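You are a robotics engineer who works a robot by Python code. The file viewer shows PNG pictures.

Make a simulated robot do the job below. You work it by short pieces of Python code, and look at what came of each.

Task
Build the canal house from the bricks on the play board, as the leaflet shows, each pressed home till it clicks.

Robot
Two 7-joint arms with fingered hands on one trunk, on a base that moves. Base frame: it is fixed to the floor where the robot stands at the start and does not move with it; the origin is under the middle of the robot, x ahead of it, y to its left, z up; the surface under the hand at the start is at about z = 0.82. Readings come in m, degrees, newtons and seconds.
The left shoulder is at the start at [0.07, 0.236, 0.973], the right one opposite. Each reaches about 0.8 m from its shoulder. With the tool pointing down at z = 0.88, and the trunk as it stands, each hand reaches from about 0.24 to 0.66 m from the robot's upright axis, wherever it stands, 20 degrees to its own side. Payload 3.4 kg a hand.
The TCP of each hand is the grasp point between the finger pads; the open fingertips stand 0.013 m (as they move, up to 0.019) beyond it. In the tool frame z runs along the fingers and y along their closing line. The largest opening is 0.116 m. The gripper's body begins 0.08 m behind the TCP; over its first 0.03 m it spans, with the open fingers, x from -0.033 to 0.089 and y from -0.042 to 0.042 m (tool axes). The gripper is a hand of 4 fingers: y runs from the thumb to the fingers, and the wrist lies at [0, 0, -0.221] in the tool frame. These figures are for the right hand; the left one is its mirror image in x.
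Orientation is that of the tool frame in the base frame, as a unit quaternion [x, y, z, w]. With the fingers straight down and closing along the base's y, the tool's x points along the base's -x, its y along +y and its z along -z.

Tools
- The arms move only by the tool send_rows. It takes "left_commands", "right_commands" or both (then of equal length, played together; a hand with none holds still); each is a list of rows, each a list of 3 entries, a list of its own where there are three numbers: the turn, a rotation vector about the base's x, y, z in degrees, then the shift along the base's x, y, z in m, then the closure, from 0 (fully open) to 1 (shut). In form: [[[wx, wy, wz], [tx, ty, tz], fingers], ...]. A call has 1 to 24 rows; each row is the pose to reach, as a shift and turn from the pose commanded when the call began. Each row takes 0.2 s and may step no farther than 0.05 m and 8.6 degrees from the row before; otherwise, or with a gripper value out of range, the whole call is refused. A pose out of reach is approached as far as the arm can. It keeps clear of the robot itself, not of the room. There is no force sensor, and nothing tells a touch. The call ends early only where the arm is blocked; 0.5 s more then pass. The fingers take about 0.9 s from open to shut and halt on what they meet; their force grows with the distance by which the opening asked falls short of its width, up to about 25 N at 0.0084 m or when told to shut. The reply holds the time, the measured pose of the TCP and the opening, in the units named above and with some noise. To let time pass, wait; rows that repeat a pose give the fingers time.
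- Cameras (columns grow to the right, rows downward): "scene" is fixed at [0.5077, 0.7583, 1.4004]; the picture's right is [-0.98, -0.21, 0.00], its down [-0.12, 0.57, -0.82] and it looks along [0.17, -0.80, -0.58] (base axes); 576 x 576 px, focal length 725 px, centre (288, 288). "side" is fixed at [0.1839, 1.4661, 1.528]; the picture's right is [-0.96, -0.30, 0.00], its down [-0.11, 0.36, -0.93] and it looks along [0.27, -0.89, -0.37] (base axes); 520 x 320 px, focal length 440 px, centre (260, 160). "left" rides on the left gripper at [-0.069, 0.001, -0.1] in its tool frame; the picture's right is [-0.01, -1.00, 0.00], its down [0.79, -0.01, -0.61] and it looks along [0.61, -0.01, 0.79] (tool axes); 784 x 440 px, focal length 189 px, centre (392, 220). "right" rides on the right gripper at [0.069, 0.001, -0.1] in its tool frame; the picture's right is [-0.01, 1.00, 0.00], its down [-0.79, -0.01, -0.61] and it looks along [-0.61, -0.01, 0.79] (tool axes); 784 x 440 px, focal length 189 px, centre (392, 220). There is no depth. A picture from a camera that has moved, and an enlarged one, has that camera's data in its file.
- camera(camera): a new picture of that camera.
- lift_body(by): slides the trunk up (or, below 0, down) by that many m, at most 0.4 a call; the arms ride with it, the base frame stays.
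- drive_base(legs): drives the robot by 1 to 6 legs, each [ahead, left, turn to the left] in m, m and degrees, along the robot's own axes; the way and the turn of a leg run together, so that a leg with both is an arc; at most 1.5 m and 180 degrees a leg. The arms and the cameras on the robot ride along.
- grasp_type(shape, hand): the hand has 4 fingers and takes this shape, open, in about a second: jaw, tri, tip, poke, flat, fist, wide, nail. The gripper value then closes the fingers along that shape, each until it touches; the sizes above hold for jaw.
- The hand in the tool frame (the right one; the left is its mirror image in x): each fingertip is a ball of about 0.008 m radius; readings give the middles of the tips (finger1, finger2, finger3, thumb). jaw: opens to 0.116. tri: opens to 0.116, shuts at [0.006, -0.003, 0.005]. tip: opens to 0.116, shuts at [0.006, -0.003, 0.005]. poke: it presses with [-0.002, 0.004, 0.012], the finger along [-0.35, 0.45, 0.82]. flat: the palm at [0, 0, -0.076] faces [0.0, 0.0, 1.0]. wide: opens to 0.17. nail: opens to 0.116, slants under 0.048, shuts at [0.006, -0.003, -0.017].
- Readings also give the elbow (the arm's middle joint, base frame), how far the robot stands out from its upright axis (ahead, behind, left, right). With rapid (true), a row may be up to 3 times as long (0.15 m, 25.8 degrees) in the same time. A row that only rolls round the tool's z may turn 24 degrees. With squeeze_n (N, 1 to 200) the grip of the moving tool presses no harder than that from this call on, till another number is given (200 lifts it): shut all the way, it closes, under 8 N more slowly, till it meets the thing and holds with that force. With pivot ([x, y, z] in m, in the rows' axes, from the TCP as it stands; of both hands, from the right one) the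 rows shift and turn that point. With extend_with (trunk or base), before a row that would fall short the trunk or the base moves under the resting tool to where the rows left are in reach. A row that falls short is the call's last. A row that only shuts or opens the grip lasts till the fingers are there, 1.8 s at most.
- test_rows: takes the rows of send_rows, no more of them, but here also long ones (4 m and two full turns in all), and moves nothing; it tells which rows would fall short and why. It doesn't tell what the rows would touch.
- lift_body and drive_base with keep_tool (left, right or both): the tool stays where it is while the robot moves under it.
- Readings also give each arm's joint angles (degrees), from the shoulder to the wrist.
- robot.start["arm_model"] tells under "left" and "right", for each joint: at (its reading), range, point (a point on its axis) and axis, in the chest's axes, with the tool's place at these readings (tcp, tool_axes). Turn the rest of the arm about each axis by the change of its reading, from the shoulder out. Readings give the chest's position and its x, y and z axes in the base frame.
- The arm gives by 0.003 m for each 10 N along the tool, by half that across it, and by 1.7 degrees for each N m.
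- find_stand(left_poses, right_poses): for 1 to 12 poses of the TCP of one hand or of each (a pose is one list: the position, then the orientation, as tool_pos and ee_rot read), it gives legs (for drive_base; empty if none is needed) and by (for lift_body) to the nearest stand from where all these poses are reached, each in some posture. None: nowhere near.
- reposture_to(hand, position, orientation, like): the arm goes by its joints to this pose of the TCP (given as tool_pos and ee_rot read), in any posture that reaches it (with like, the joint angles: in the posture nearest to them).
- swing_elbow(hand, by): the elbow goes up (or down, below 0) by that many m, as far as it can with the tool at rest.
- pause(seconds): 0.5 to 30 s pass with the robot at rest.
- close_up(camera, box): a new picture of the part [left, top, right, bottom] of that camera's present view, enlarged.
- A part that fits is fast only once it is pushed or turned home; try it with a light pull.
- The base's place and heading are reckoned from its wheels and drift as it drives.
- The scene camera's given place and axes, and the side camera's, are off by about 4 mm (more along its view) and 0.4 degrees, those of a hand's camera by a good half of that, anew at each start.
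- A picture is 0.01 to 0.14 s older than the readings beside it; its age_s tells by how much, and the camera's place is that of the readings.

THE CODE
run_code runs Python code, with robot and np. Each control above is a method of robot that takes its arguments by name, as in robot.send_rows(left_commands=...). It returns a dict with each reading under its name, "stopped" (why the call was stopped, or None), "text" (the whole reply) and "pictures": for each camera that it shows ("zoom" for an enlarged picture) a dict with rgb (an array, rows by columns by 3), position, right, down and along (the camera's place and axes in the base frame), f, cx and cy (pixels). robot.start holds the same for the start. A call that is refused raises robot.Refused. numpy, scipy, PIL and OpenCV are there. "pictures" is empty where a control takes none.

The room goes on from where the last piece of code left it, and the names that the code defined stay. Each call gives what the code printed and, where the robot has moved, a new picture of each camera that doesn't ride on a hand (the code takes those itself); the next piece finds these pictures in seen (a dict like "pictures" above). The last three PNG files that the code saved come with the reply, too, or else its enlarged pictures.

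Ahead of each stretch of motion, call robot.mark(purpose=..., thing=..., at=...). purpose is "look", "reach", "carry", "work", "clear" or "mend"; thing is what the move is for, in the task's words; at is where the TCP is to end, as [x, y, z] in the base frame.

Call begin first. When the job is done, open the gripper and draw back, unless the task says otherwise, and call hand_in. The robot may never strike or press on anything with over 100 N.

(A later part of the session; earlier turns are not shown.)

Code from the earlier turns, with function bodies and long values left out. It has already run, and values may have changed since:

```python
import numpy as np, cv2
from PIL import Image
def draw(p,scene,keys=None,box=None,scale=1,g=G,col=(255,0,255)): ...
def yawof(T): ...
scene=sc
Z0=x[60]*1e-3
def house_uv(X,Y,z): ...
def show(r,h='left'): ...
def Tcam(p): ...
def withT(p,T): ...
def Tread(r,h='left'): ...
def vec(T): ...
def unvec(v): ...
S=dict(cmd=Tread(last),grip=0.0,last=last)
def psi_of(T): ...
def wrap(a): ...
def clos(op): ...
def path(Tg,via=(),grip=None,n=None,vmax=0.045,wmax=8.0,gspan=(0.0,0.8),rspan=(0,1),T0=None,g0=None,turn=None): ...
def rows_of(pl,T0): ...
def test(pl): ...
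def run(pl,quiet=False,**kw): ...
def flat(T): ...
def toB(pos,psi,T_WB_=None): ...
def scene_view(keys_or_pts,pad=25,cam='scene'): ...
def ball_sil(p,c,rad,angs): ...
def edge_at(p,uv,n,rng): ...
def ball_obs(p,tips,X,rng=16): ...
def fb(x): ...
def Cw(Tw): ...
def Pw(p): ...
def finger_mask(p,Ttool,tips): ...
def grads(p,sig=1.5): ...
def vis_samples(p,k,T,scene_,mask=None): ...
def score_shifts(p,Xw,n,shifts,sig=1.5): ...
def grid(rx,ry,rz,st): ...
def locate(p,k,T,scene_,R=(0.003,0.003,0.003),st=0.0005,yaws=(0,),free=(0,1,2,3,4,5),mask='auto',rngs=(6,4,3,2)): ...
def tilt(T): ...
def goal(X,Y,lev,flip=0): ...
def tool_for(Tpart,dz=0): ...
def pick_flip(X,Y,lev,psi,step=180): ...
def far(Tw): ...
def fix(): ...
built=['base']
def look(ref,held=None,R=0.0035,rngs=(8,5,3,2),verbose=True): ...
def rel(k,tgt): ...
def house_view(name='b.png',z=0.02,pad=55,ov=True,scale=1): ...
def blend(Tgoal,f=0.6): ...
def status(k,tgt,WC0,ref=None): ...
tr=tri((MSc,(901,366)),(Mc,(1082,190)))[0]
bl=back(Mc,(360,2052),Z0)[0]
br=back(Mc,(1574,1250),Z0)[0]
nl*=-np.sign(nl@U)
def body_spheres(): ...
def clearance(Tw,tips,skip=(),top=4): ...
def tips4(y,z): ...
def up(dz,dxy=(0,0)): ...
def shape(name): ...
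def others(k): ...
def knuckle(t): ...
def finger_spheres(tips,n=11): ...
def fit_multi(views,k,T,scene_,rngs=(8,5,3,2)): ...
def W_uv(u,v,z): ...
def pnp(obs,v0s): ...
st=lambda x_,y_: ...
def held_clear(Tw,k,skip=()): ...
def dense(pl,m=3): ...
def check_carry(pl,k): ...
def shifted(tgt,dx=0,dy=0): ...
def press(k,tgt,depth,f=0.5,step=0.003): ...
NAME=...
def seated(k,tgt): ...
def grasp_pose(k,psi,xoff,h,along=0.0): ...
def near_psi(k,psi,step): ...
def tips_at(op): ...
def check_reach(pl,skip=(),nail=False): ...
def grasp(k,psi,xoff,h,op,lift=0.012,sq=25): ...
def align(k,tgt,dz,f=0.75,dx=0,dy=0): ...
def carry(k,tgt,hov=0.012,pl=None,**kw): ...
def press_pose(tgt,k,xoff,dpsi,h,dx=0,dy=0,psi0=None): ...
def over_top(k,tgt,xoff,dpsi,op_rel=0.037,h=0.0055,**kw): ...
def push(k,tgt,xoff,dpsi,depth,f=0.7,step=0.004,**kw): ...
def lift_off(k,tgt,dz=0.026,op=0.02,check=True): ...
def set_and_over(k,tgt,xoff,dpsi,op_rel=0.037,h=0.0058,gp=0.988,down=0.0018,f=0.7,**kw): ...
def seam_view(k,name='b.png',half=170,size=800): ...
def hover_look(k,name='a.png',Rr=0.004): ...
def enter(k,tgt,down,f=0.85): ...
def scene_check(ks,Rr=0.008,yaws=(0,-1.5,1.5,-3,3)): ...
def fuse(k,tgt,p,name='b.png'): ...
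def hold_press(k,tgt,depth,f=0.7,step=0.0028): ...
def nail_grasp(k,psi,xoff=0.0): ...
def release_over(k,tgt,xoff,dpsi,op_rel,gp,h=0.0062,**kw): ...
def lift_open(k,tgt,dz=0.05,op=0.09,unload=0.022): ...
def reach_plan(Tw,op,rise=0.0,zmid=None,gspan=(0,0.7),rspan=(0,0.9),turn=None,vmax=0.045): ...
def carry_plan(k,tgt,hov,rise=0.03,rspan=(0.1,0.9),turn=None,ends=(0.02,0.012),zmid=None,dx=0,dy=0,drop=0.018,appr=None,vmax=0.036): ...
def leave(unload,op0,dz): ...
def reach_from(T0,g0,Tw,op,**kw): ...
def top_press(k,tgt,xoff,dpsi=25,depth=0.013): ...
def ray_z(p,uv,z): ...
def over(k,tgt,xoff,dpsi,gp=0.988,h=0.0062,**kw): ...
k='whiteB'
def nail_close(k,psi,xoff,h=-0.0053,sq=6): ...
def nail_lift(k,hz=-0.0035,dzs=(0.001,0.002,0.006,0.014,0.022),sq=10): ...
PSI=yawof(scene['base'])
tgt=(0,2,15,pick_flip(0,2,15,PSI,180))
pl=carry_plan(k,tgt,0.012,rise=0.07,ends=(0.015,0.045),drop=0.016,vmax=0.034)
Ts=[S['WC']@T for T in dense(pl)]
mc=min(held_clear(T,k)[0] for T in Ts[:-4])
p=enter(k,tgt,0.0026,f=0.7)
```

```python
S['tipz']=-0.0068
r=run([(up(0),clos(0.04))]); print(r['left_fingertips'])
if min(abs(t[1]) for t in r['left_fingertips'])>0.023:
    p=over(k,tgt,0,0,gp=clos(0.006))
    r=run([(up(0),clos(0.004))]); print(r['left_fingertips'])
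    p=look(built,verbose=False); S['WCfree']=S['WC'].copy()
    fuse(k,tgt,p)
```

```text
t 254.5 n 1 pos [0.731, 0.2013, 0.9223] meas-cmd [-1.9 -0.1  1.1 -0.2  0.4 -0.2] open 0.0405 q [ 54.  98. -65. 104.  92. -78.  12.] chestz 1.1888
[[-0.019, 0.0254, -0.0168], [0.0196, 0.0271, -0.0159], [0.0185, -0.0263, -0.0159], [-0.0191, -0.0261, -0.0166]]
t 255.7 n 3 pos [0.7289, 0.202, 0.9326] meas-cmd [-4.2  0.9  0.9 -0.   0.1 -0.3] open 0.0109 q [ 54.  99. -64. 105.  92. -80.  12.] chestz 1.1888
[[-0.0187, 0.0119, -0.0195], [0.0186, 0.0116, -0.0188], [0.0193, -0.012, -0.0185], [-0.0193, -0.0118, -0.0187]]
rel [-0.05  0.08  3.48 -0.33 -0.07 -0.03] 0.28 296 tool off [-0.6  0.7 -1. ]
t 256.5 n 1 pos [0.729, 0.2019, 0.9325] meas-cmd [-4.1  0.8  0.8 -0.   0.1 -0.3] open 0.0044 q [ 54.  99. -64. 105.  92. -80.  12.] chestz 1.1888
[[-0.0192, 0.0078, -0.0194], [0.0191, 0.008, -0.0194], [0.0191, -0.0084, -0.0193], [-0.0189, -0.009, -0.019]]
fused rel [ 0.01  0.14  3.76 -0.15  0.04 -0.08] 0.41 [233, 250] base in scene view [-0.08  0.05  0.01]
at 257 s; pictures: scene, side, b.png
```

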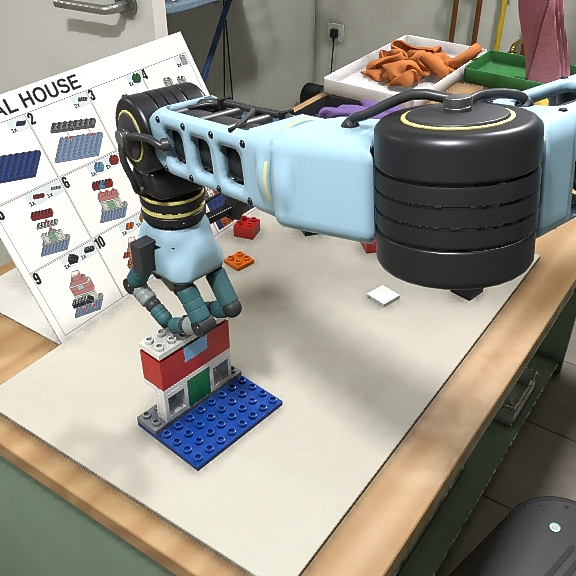

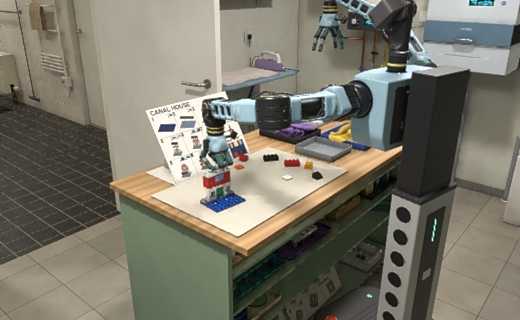

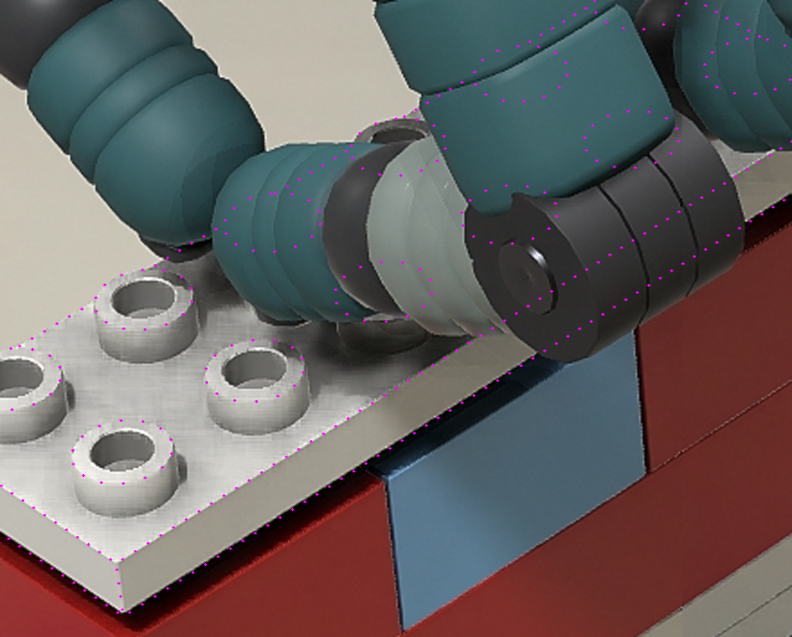

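```python
p=push(k,tgt,0,0,0.015,f=0.5); fuse(k,tgt,p)
```

```text
t 258.3 n 6 pos [0.7292, 0.2014, 0.9248] meas-cmd [-4.2  0.6 13.2 -0.2 -0.3  0.3] open 0.0043 q [ 53.  98. -64. 104.  92. -78.  12.] chestz 1.1889
rel [0.07 0.22 1.45 3.13 0.97 0.01] 0.28 243 give [-1.4 -0.3 12.7] TCP over stud tops -10.6 [[-0.0192, 0.0094, -0.0187], [0.0186, 0.0076, -0.0204], [0.0191, -0.0084, -0.0193], [-0.0197, -0.0081, -0.0192]]
fused rel [ 0.16  0.34  1.73  3.36  0.96 -0.14] 0.41 [216, 238] base in scene view [-0.05  0.05  0.  ]
at 258 s; pictures: scene, side, a.png, b.png
```

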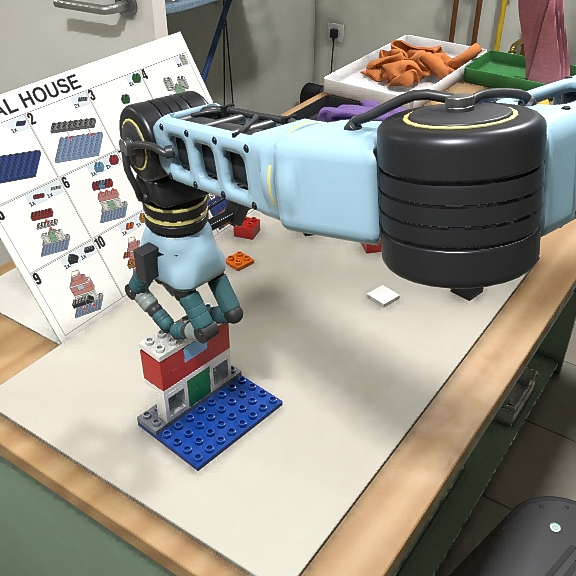

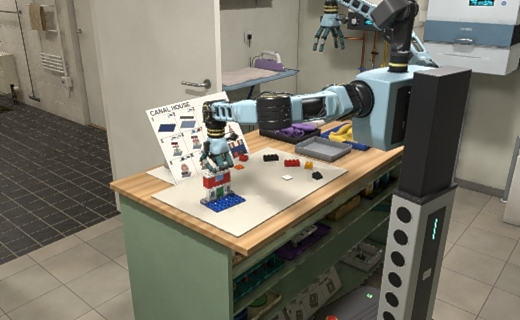

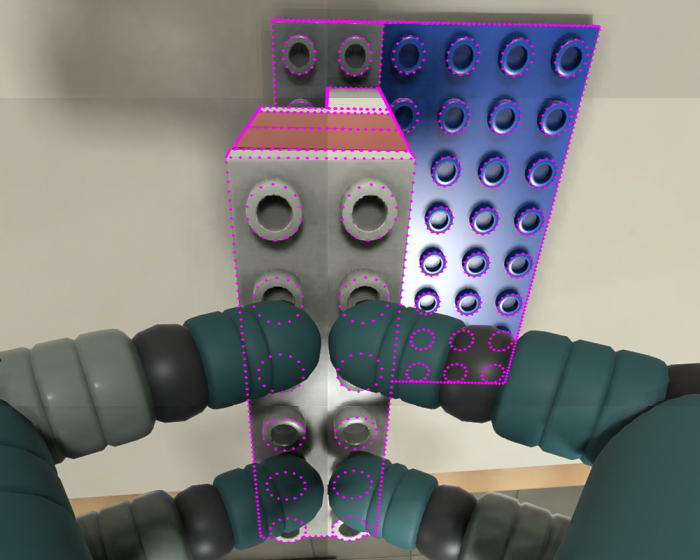

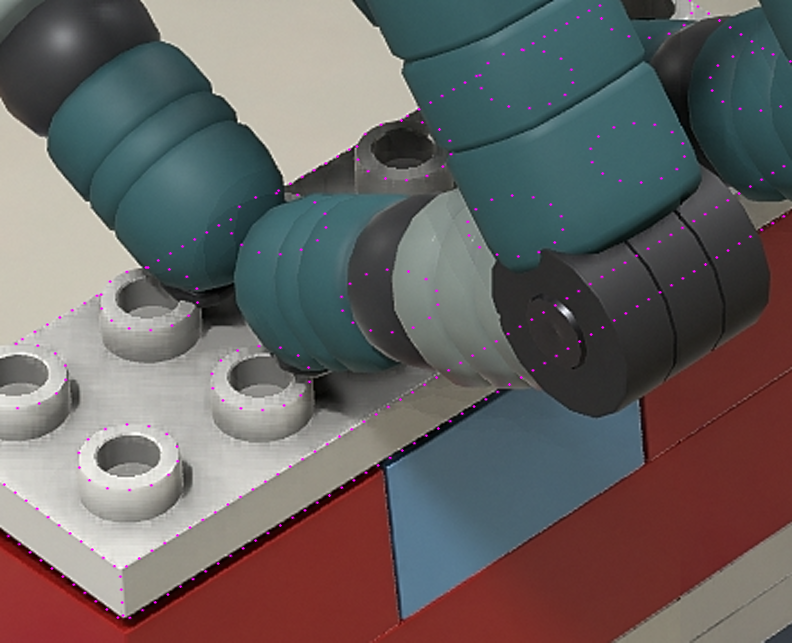

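```python
p=push(k,tgt,0,0,0.020,f=0.0,step=0.0026); fuse(k,tgt,p)
```

```text
t 259.3 n 2 pos [0.7296, 0.2015, 0.9242] meas-cmd [-3.8  0.7 17.6 -0.2 -0.5  0.5] open 0.0029 q [ 53.  98. -65. 104.  92. -78.  12.] chestz 1.1888
rel [-0.    0.1  -0.19 -0.31  0.03 -0.06] 0.28 247 give [-0.8 -0.5 17. ] TCP over stud tops -9.6 [[-0.0192, 0.0094, -0.0187], [0.0195, 0.0079, -0.0183], [0.0191, -0.0084, -0.0193], [-0.0176, -0.0092, -0.0177]]
fused rel [ 0.04  0.16  0.14 -0.04  0.17 -0.1 ] 0.38 [219, 241] base in scene view [ 0.01  0.06 -0.01]
at 259 s; pictures: scene, side, a.png, b.png
```

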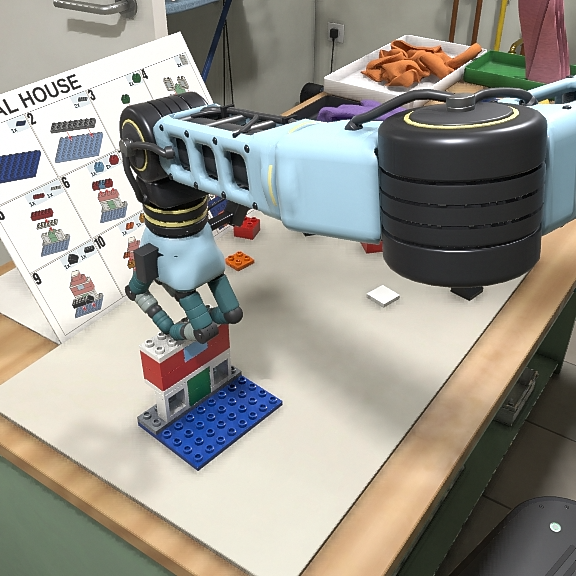

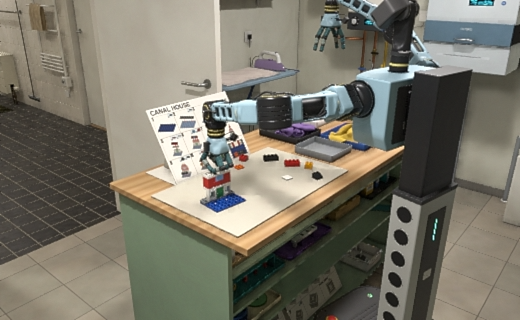

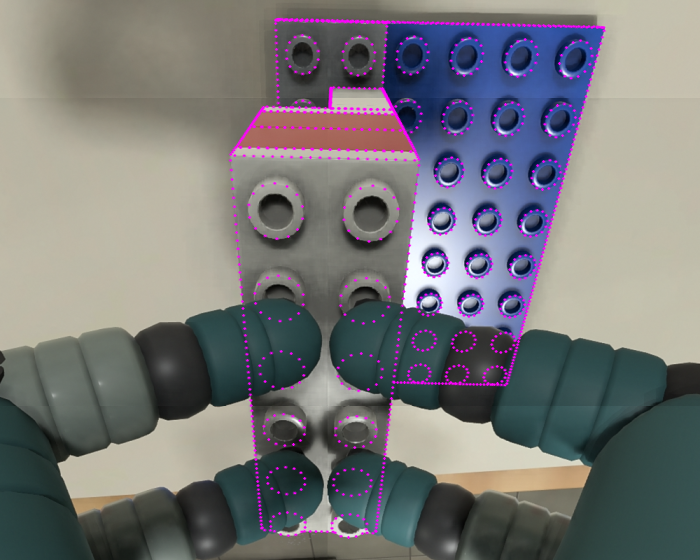

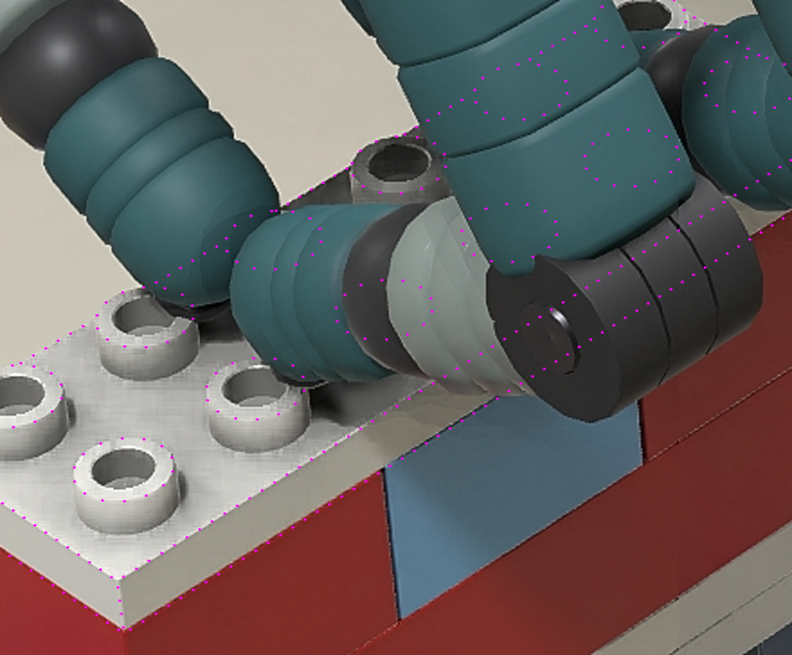

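```python
lift_open(k,tgt,dz=0.066,op=0.10,unload=0.028); S['tipz']=0.0153
Sv=scene_check(['whiteB','redC','lblue','redA']); Image.fromarray(draw(Sv,scene,keys=[],scale=0.7)).save('b.png')
p=look(built); fix()
k='red4'; psi=near_psi(k,-155,180); Tw=grasp_pose(k,psi,0,0.046)
print(psi,clearance(grasp_pose(k,psi,0,0.019),tips_at(0.043),skip=[k]))
g_=S['grip']; S['grip']=0.0; pl=reach_plan(Tw,0.043,rise=0.0,zmid=S['cmd'][2,3]-0.015,gspan=(0.15,0.7)); check_reach(pl); S['grip']=g_
```

```text
base moved [ 0.05  0.08 -0.02] 0.21 1223
  whiteB height over seat mm 0.43 err 0.25 410
  redC height over seat mm 0.5 err 0.32 50
  lblue height over seat mm 0.33 err 0.45 55
  redA height over seat mm 0.76 err 0.18 114
look: shift mm [ 2.01  0.59 -1.81] deg [-0.03 -0.11  0.42] err 0.29 1821 W [0.7357 0.1993 0.9751] -119.21 W-read [ 1.8  0.8 -1.8]
-155.63947452100982 [(16.6, 'yellow'), (26.0, 'black4'), (65.8, 'tile'), (85.7, 'slope')]
rows 13 | hand (17.7, 'red4') at 12 | every row is in reach
at 261 s; pictures: scene, side, b.png
```

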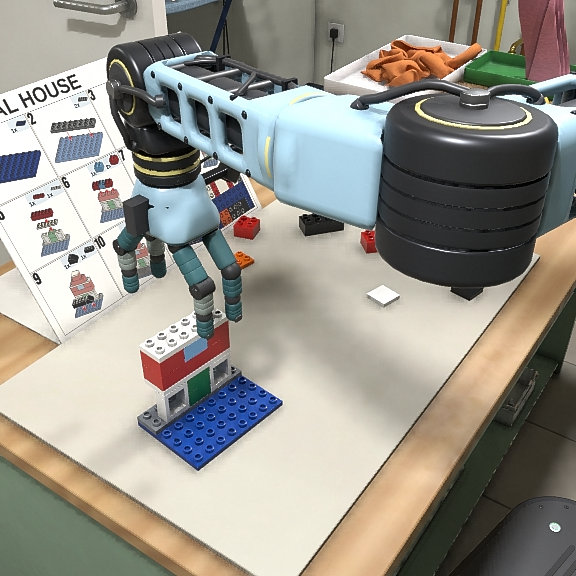

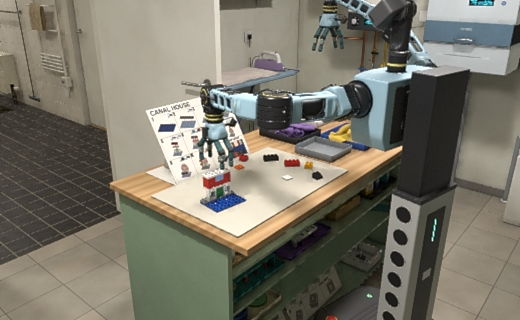

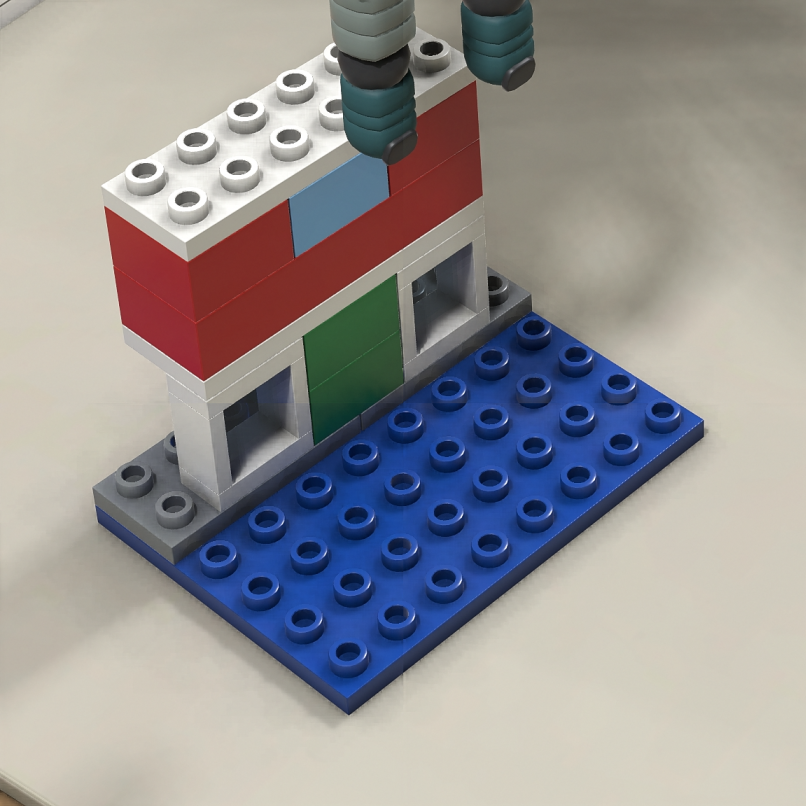

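```python
robot.mark(purpose='reach',thing=NAME[k],at=[float(v) for v in pl[-1][0][:3,3]-[0,0,0.027]])
shape('jaw')
r=run(pl); print(r['left_fingertips'])
p=hover_look(k)
```

```text
jaw 261.8 None [[-0.0191, 0.0653, 0.0047], [0.019, 0.0665, 0.0038], [0.0192, -0.0664, 0.0054], [-0.0191, -0.066, 0.004]]
t 265.5 n 13 pos [0.5571, -0.1784, 0.8718] meas-cmd [-3.7  1.3  0.3 -0.2 -0.2  0.1] open 0.042 q [ 62.  33. -75. 104.  67. -95.  36.] chestz 1.1882
[[-0.019, 0.0292, 0.0053], [0.0186, 0.0286, 0.0054], [0.0192, -0.0291, 0.0046], [-0.0186, -0.029, 0.0054]]
look: shift mm [ 2.55 -1.16 -0.13] deg [-0.12 -0.13 -0.02] err 0.41 875 W [ 0.5593 -0.1818  0.8731] -155.55 W-read [ 2.8 -1.4 -0. ]
red4 moved [ 0.09 -0.03 -0.03] err 0.33 389 in tool [ 1.2 -1.9 45.1]
at 266 s; pictures: scene, side, a.png
```

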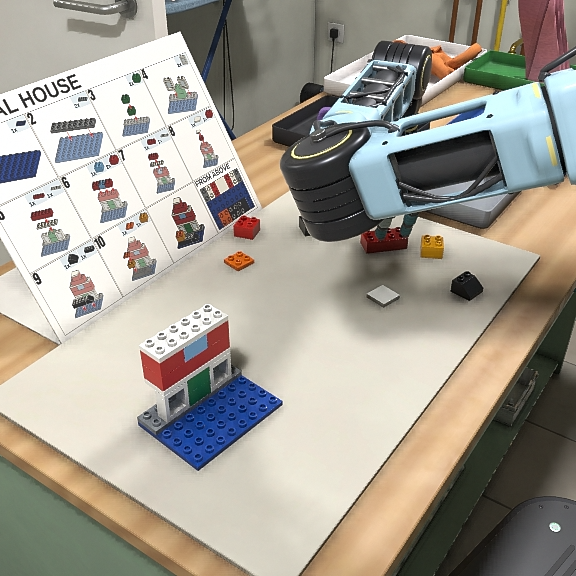

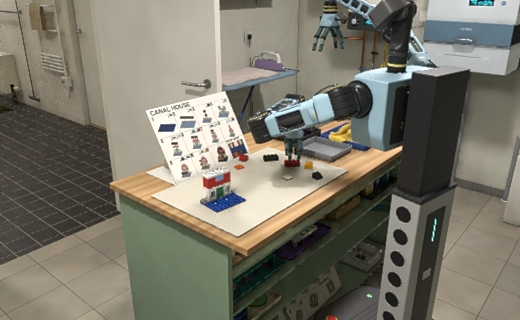

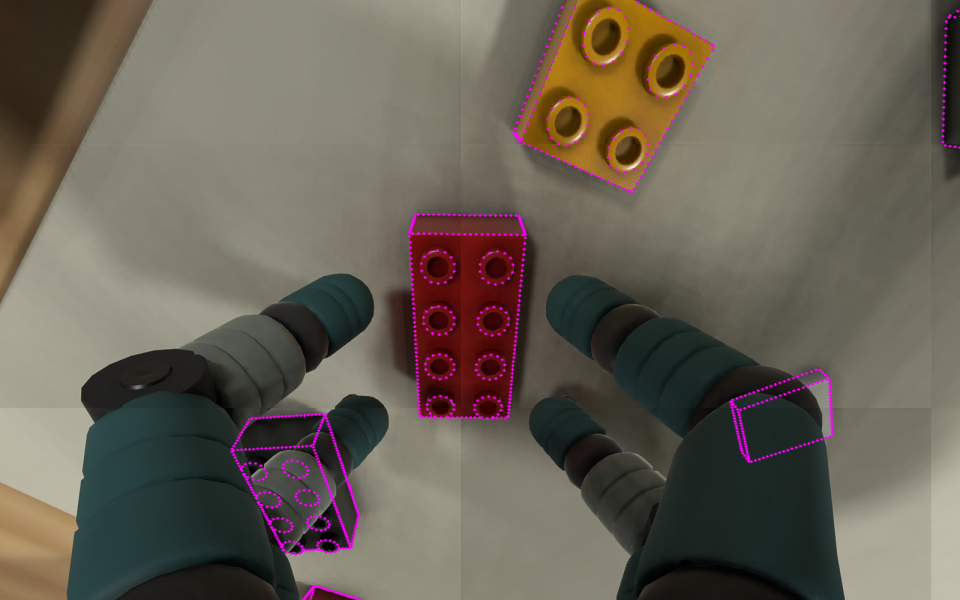

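```python
p=grasp(k,psi,0.0,0.019,0.020,lift=0.016)
PSI=yawof(scene['base'])
tgt=(0,2,16,pick_flip(0,2,16,PSI,180)); print(tgt)
pl=carry_plan(k,tgt,0.012,rise=0.05,ends=(0.015,0.04),drop=0.016,vmax=0.044); check_carry(pl,k)
Ts=[S['WC']@T for T in dense(pl)]; mc=min(held_clear(T,k)[0] for T in Ts[:-4]); print(mc)
```

```text
t 268.0 n 1 pos [0.5565, -0.177, 0.8469] meas-cmd [-4.6  0.6  1.5  0.1 -0.1 -0.3] open 0.0274 q [ 60.  33. -76. 102.  65. -92.  34.] chestz 1.1882
[[-0.0184, 0.0206, 0.0043], [0.0193, 0.0215, 0.0043], [0.0187, -0.0204, 0.0033], [-0.0195, -0.02, 0.0043]]
t 268.8 n 2 pos [0.5568, -0.1772, 0.8617] meas-cmd [-4.3  0.4  0.3 -0.  -0.  -0.3] open 0.0274 q [ 61.  33. -75. 104.  66. -94.  35.] chestz 1.1882
[[-0.0184, 0.0206, 0.0043], [0.0193, 0.0215, 0.0043], [0.0187, -0.0204, 0.0033], [-0.0195, -0.02, 0.0043]]
look: shift mm [ 2.4  -0.04 -0.93] deg [ 0.38 -0.02 -0.37] err 0.45 692 W [ 0.5588 -0.1789  0.8623] -156.04 W-read [ 2.6  0.2 -0.7]
held: moved in hand [ 0.61  0.54 -0.76] hold [ 0.61  0.54 18.24] err 0.26 320
height 16.1 tilt [0.43 0.62]
(0, 2, 16, 0)
rows 14 | hand (19.4, 'whiteB') | part [19.2, 29.8, 59.3, 92.8, 115.3, 126.3, 137.7, 112.6, 72.2, 37.3, 27.4, 22.1, 13.4, 9.4] | every row is in reach
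16.3
at 269 s; pictures: scene, side, a.png
```

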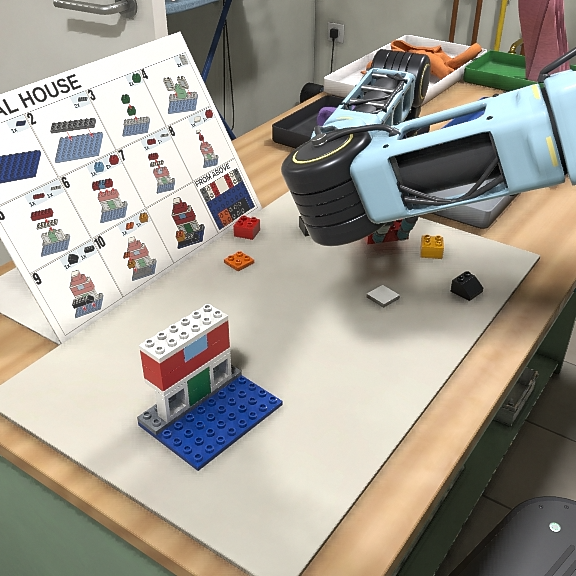

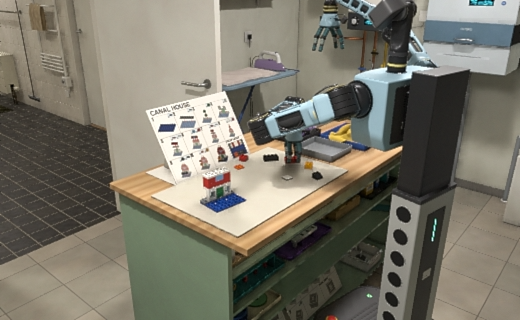

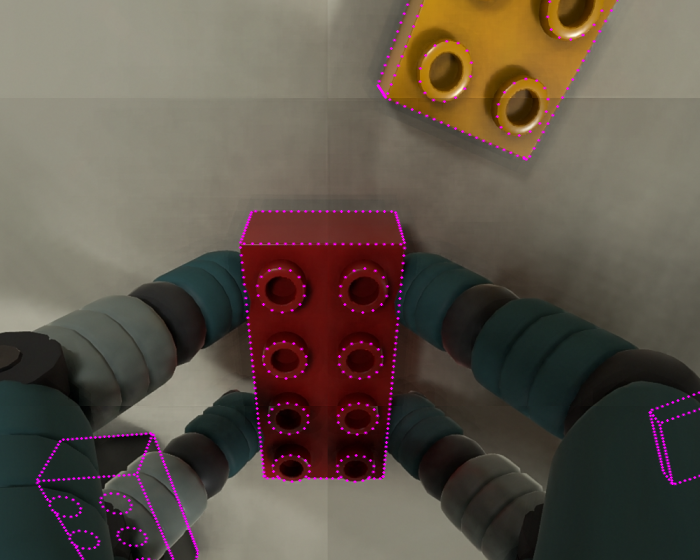

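```python
p=carry(k,tgt,pl=pl)
p=align(k,tgt,0.0056,f=0.7); fuse(k,tgt,p)
```

```text
t 272.8 n 14 pos [0.7318, 0.2016, 0.9631] meas-cmd [-1.2  0.6  3.3  0.2 -0.1 -0. ] open 0.0275 q [ 54. 100. -59. 105.  94. -84.  11.] chestz 1.1879
look: shift mm [0.84 2.6  1.04] deg [-0.2   0.04  0.14] err 0.3 1146 W [0.7361 0.1993 0.9631] -120.19 W-read [ 1.6  1.2 -1.4]
held: moved in hand [-0.03 -0.03 -0.07] hold [ 0.58  0.52 18.18] err 0.32 316
rel [-2.06  1.29 14.58  0.2   0.13  0.01]
rel [-0.22 -0.14  5.19  0.14  0.12  0.03] hold [ 0.6  0.5 18.2]
fused rel [ 0.05 -0.05  5.75  0.27  0.2  -0.09] 0.54 [157, 307] base in scene view [-0. -0.  0.]
at 274 s; pictures: scene, side, a.png, b.png
```

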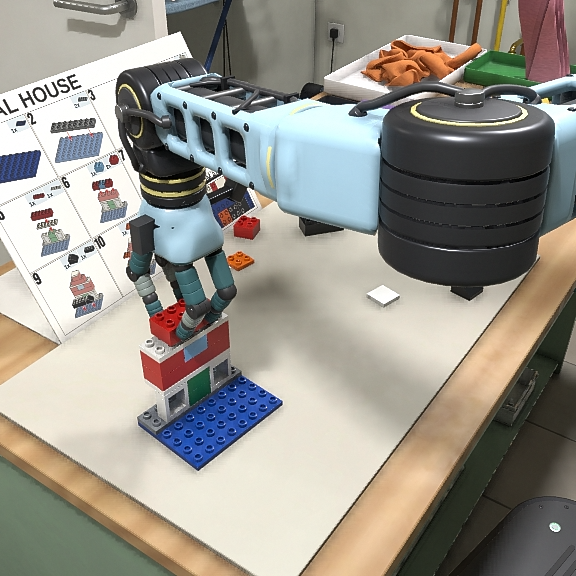

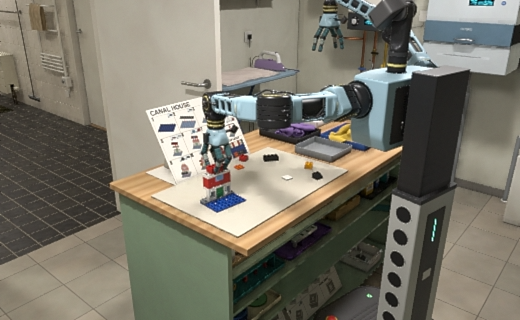

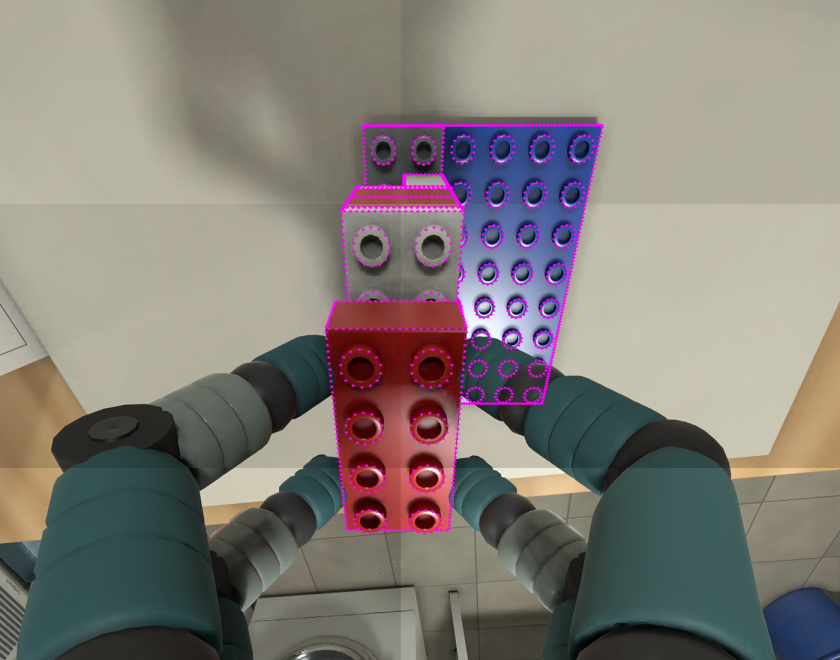

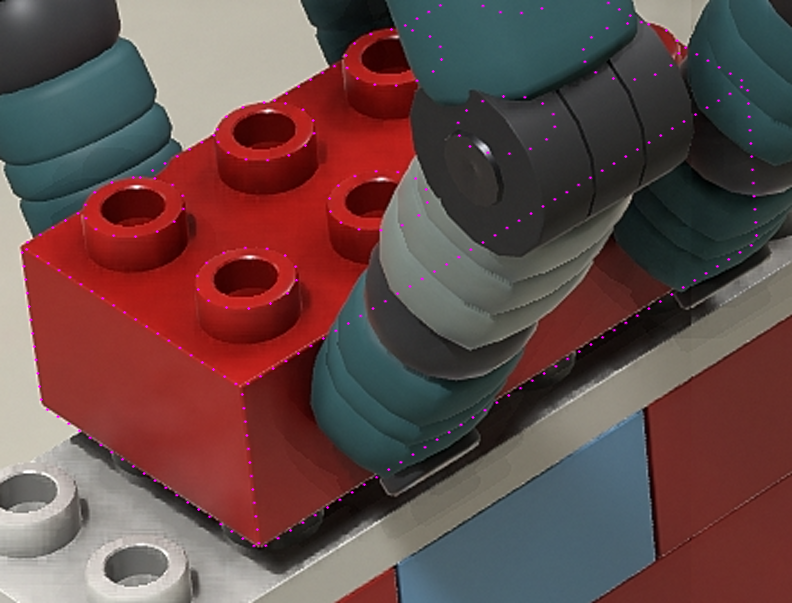

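```python
p=enter(k,tgt,0.0024,f=0.5); fuse(k,tgt,p)
v=rel(k,tgt)
if abs(v[0])<0.45 and abs(v[1])<0.45 and v[2]<4.1:
    WC0=S['WCfree'].copy()
    p=hold_press(k,tgt,0.012,f=0.0,step=0.0035); S['WCfree']=WC0
    fuse(k,tgt,p)
```

```text
rel [ 0.13 -0.68  3.73  0.38  0.16  0.04] give [-0.7 -0.1  1.6] hold [ 0.7  0.6 17.9] tips [[-0.0184, 0.0206, 0.0043], [0.0182, 0.0212, 0.0036], [0.0187, -0.0204, 0.0033], [-0.0195, -0.02, 0.0043]]
fused rel [ 0.39 -0.55  4.28  0.54  0.24 -0.07] 0.48 [156, 308] base in scene view [-0. -0.  0.]
at 275 s; pictures: scene, side, b.png
```

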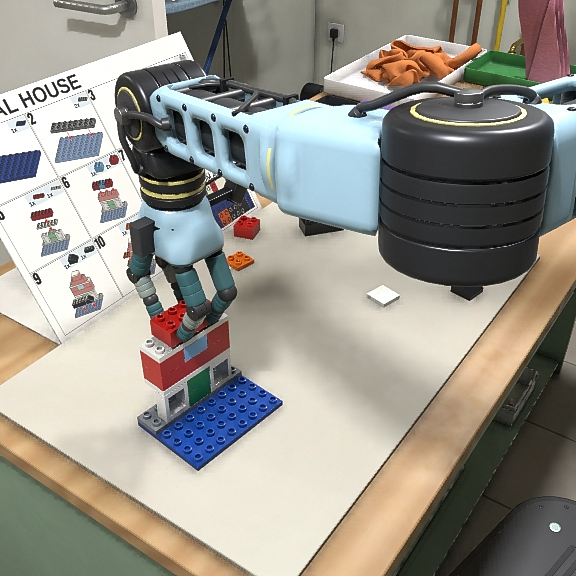

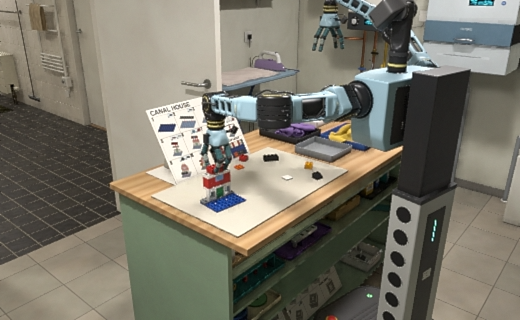

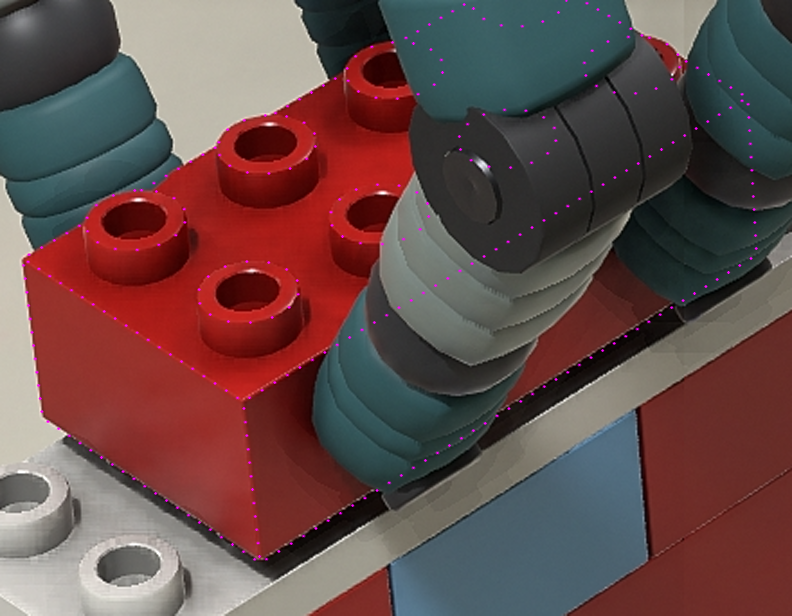

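```python
def nudge(dx,dy,dz=0.0):
    d=scene['base'][:3,:3]@np.array([dx,dy,0]); run([(up(dz,d[:2]),S['grip'])],quiet=True)
    p=status(k,tgt,S['WCfree']); fuse(k,tgt,p); return p
p=nudge(-0.0002,0.0007,0.0004)
```

```text
rel [ 0.09 -0.67  3.71  0.46  0.19 -0.01] give [-1.4  0.1  1.2] hold [ 0.7  0.5 17.9] tips [[-0.0184, 0.0206, 0.0043], [0.0182, 0.0212, 0.0036], [0.0187, -0.0204, 0.0033], [-0.0195, -0.02, 0.0043]]
fused rel [ 0.33 -0.57  4.27  0.6   0.27 -0.12] 0.5 [157, 299] base in scene view [-0.  0.  0.]
at 275 s; pictures: scene, side, b.png
```

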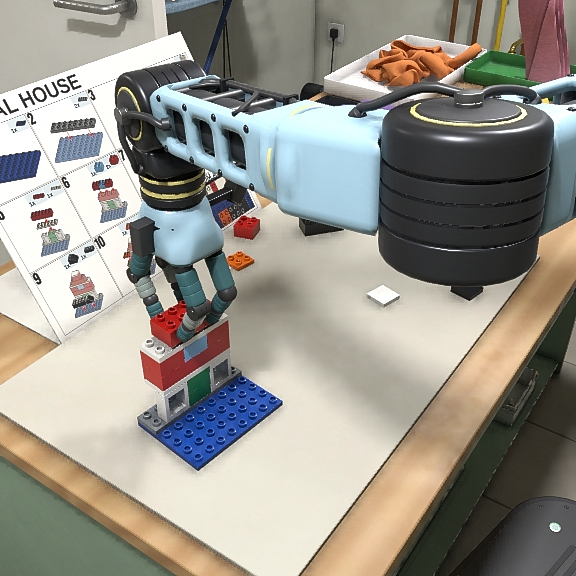

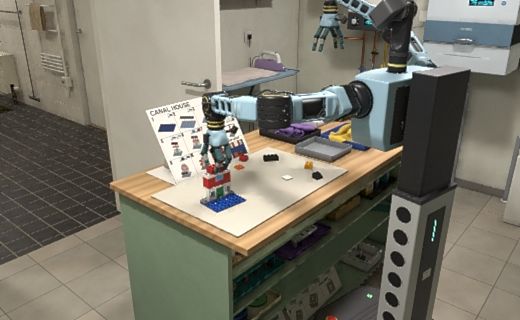

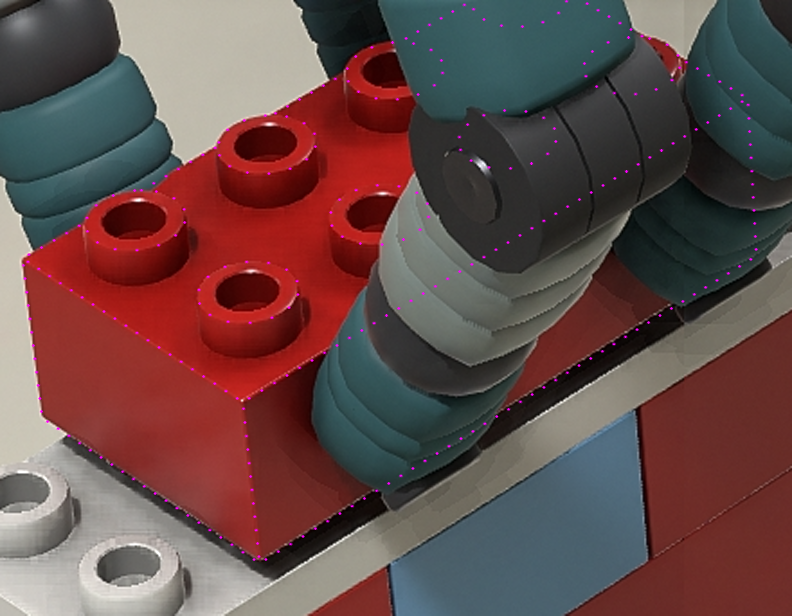

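```python
p=nudge(-0.0001,0.0007,0.0003)
```

```text
rel [ 0.1  -0.67  3.71  0.48  0.18 -0.03] give [-2.1  0.4  0.9] hold [ 0.7  0.5 18. ] tips [[-0.0184, 0.0206, 0.0043], [0.0182, 0.0212, 0.0036], [0.0187, -0.0204, 0.0033], [-0.0195, -0.02, 0.0043]]
fused rel [ 0.17 -0.6   4.26  0.49  0.55 -0.23] 0.49 [149, 287] base in scene view [0.08 0.14 0.02]
at 275 s; pictures: scene, side, b.png
```

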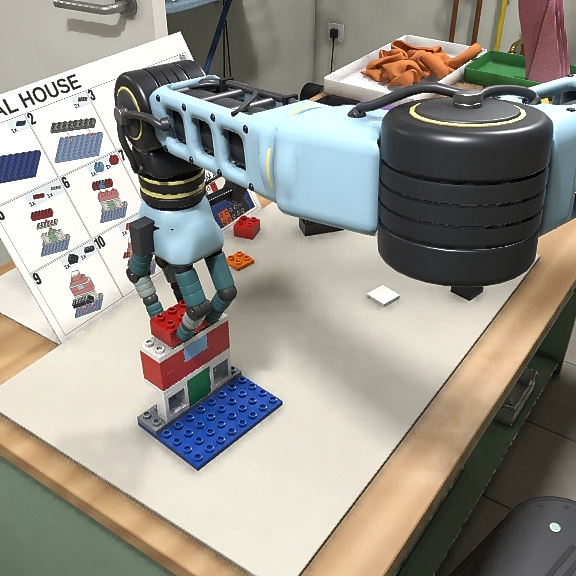

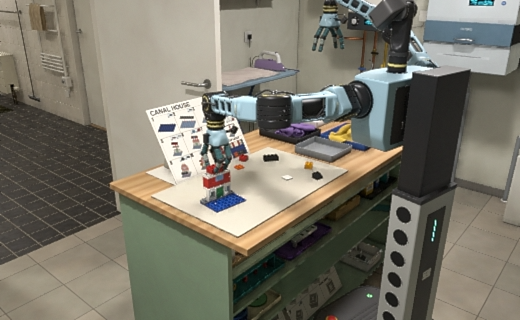

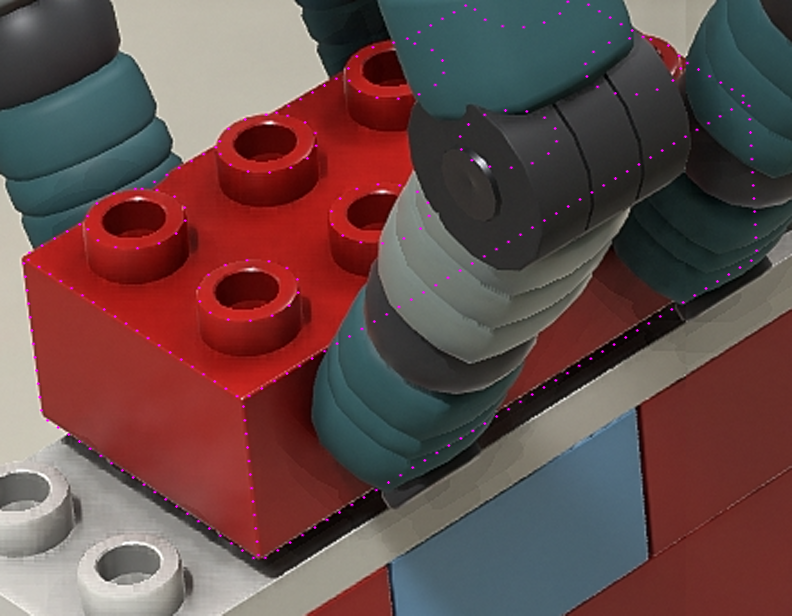

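```python
robot.mark(purpose='mend',thing=NAME[k],at=[float(v) for v in S['cmd'][:3,3]])
p=nudge(0.0001,-0.0003,0.0016)
```

```text
rel [-0.21  0.02  3.08 -0.08  0.05 -0.  ] give [-0.9  0.2 -1.2] hold [ 0.7  0.5 18.1] tips [[-0.0184, 0.0206, 0.0043], [0.0182, 0.0212, 0.0036], [0.0187, -0.0204, 0.0033], [-0.0195, -0.02, 0.0043]]
fused rel [ 0.09  0.12  3.63  0.09  0.11 -0.1 ] 0.54 [156, 311] base in scene view [ 0.25 -0.14  0.01]
at 276 s; pictures: scene, side, b.png
```

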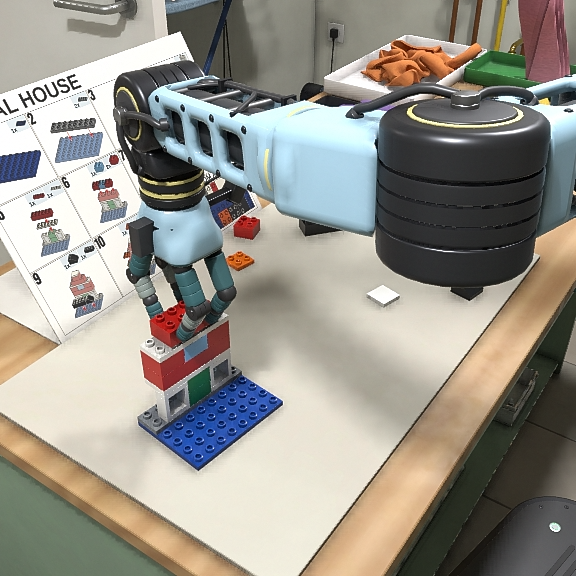

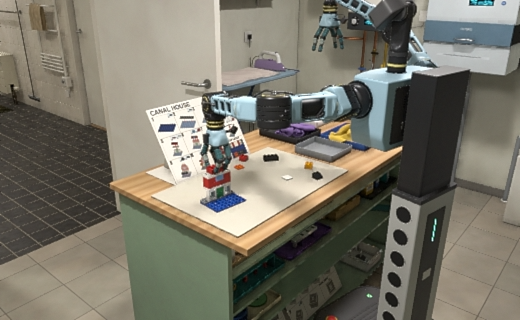

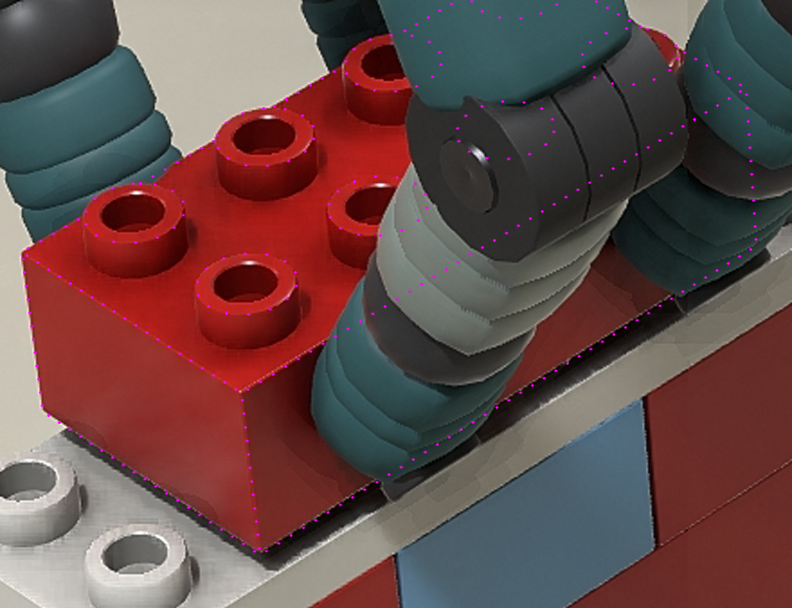

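```python
p=hold_press(k,tgt,0.013,f=0.0,step=0.0035); fuse(k,tgt,p)
```

```text
rel [-0.12  0.06 -0.2  -0.08  0.16 -0.04] give [-0.1 -0.2 11.9] hold [ 0.8  0.3 16.6] tips [[-0.0184, 0.0206, 0.0043], [0.0182, 0.0212, 0.0036], [0.0187, -0.0204, 0.0033], [-0.0186, -0.0199, 0.0034]]
fused rel [ 0.13  0.02  0.25 -0.23  0.15 -0.1 ] 0.48 [149, 303] base in scene view [ 0.42 -0.17 -0.04]
at 278 s; pictures: scene, side, b.png
```

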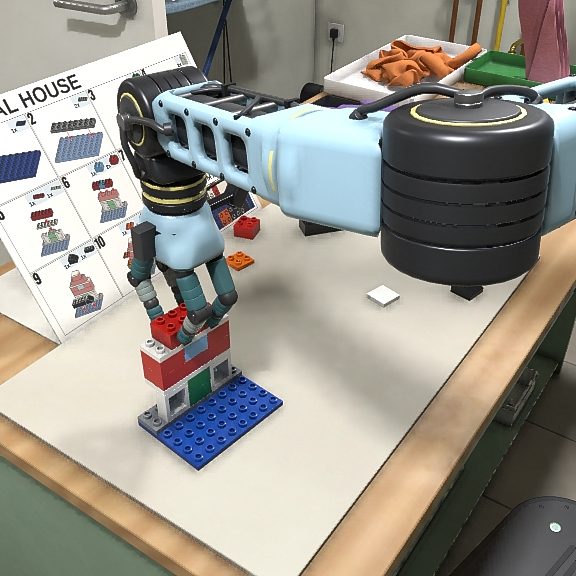

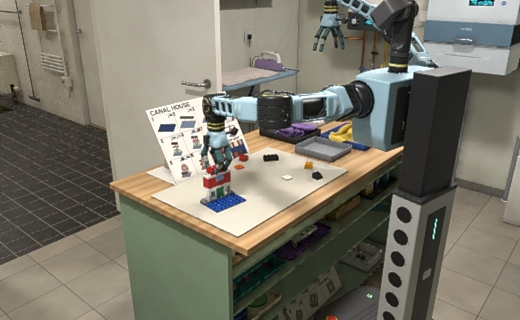

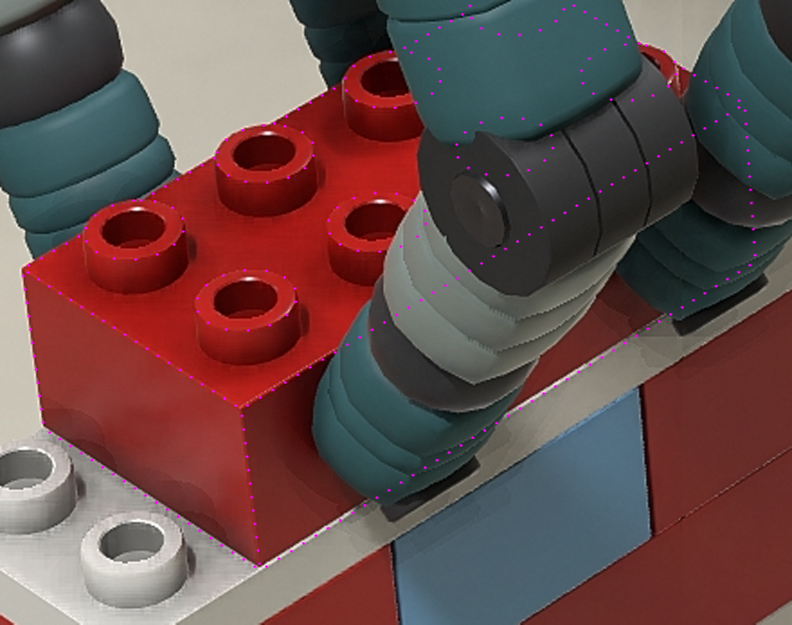

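```python
seated(k,tgt)
print(bl,br,tr,nl)
S['cmd0']=S['cmd'].copy(); S['W0']=S['WCfree']@S['cmd']
pl0=leave(0.012,0.044,0.026)
k='redB'; psi=near_psi(k,-187,90); Tw=grasp_pose(k,psi,0.019,0.046)
pl1=reach_from(*pl0[-1],Tw,0.042,rise=0.005,zmid=pl0[-1][0][2,3]-0.02)
gs=[clearance(S['WC']@T,tips_at(0.043),top=1)[0] for T,g in pl0[-1:]+pl1]; print(gs); print(test(pl0+pl1).split('\n')[0])
print(clearance(grasp_pose(k,psi,0.019,0.019),tips_at(0.042),skip=[k]))
```

```text
[0.9289 0.1332 0.828 ] [ 0.7655 -0.2534  0.828 ] [ 0.9078 -0.3245  1.0823] [-0.7814  0.3303  0.5294]
[(14.5, 'red4'), (16.7, 'red4'), (14.2, 'red4'), (9.5, 'red4'), (32.3, 'red4'), (63.6, 'whiteB'), (97.4, 'whiteB'), (93.4, 'orange'), (79.1, 'orange'), (53.1, 'redB'), (34.5, 'redB'), (21.8, 'redB'), (17.9, 'redB')]
every row is in reach
[(16.8, 'leaflet'), (24.2, 'black4'), (26.4, 'orange'), (178.5, 'tile')]
at 278 s; pictures: scene, side
```

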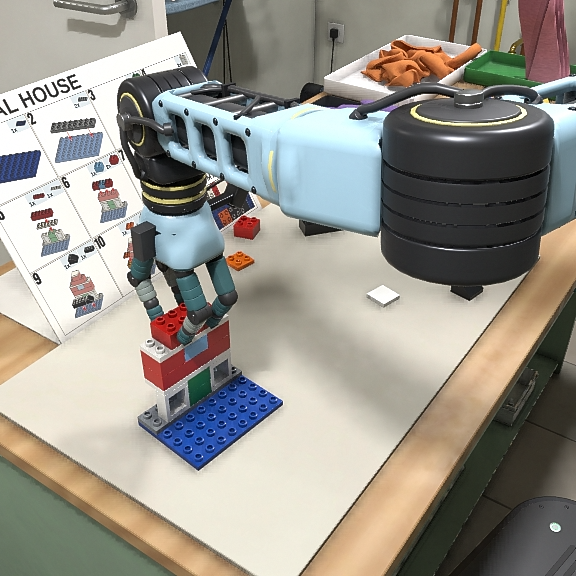

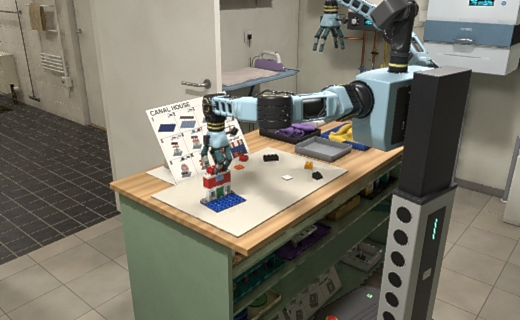

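```python
pl1=reach_from(*pl0[-1],Tw,0.042,rise=0.009,zmid=pl0[-1][0][2,3]-0.004)
gs=[clearance(S['WC']@T,tips_at(0.043),top=1)[0] for T,g in pl0[-1:]+pl1]; print(gs)
robot.mark(purpose='clear',thing=NAME['red4'],at=[float(v) for v in pl0[-1][0][:3,3]])
r=run(pl0[:3],quiet=True); print(r['left_fingertips'])
assert min(abs(t[1]) for t in r['left_fingertips'])>0.026
robot.mark(purpose='reach',thing=NAME[k],at=[float(v) for v in pl1[-1][0][:3,3]-[0,0,0.027]])
r=run(pl0[3:]+pl1); print(r['left_fingertips'])
Sv=scene_check(['red4','whiteB']); Image.fromarray(draw(Sv,scene,keys=[],scale=0.7)).save('b.png')
p=hover_look(k)
```

```text
[(14.5, 'red4'), (19.0, 'red4'), (18.9, 'red4'), (16.8, 'red4'), (37.2, 'red4'), (71.2, 'whiteB'), (106.7, 'whiteB'), (107.0, 'orange'), (88.9, 'orange'), (57.5, 'redB'), (35.1, 'redB'), (21.6, 'redB'), (17.9, 'redB')]
[[-0.0196, 0.0297, 0.0047], [0.0194, 0.0297, 0.0041], [0.0188, -0.03, 0.0044], [-0.0197, -0.0301, 0.0043]]
t 282.3 n 14 pos [0.7478, -0.167, 0.8742] meas-cmd [-4.2  0.3  2.   0.2  0.1  0.1] open 0.0434 q [ 68.  28. -69.  63.  68. -90. -32.] chestz 1.1897
[[-0.0196, 0.0297, 0.0047], [0.0185, 0.0291, 0.0039], [0.0191, -0.0286, 0.0042], [-0.0186, -0.03, 0.0044]]
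base moved [ 0.47 -0.14 -0.04] 0.24 1191
  red4 height over seat mm 0.49 err 0.28 403
  whiteB height over seat mm 0.52 err 0.6 268
look: shift mm [-0.53 -3.45  0.11] deg [ 0.34 -0.03  0.19] err 0.38 413 W [ 0.7491 -0.1718  0.8744] 173.08 W-read [ 1.8 -1.2 -0.9]
redB moved [-0.02 -0.1  -0.22] err 0.25 231 in tool [19.9 -2.6 46.4]
at 282 s; pictures: scene, side, b.png, a.png
```

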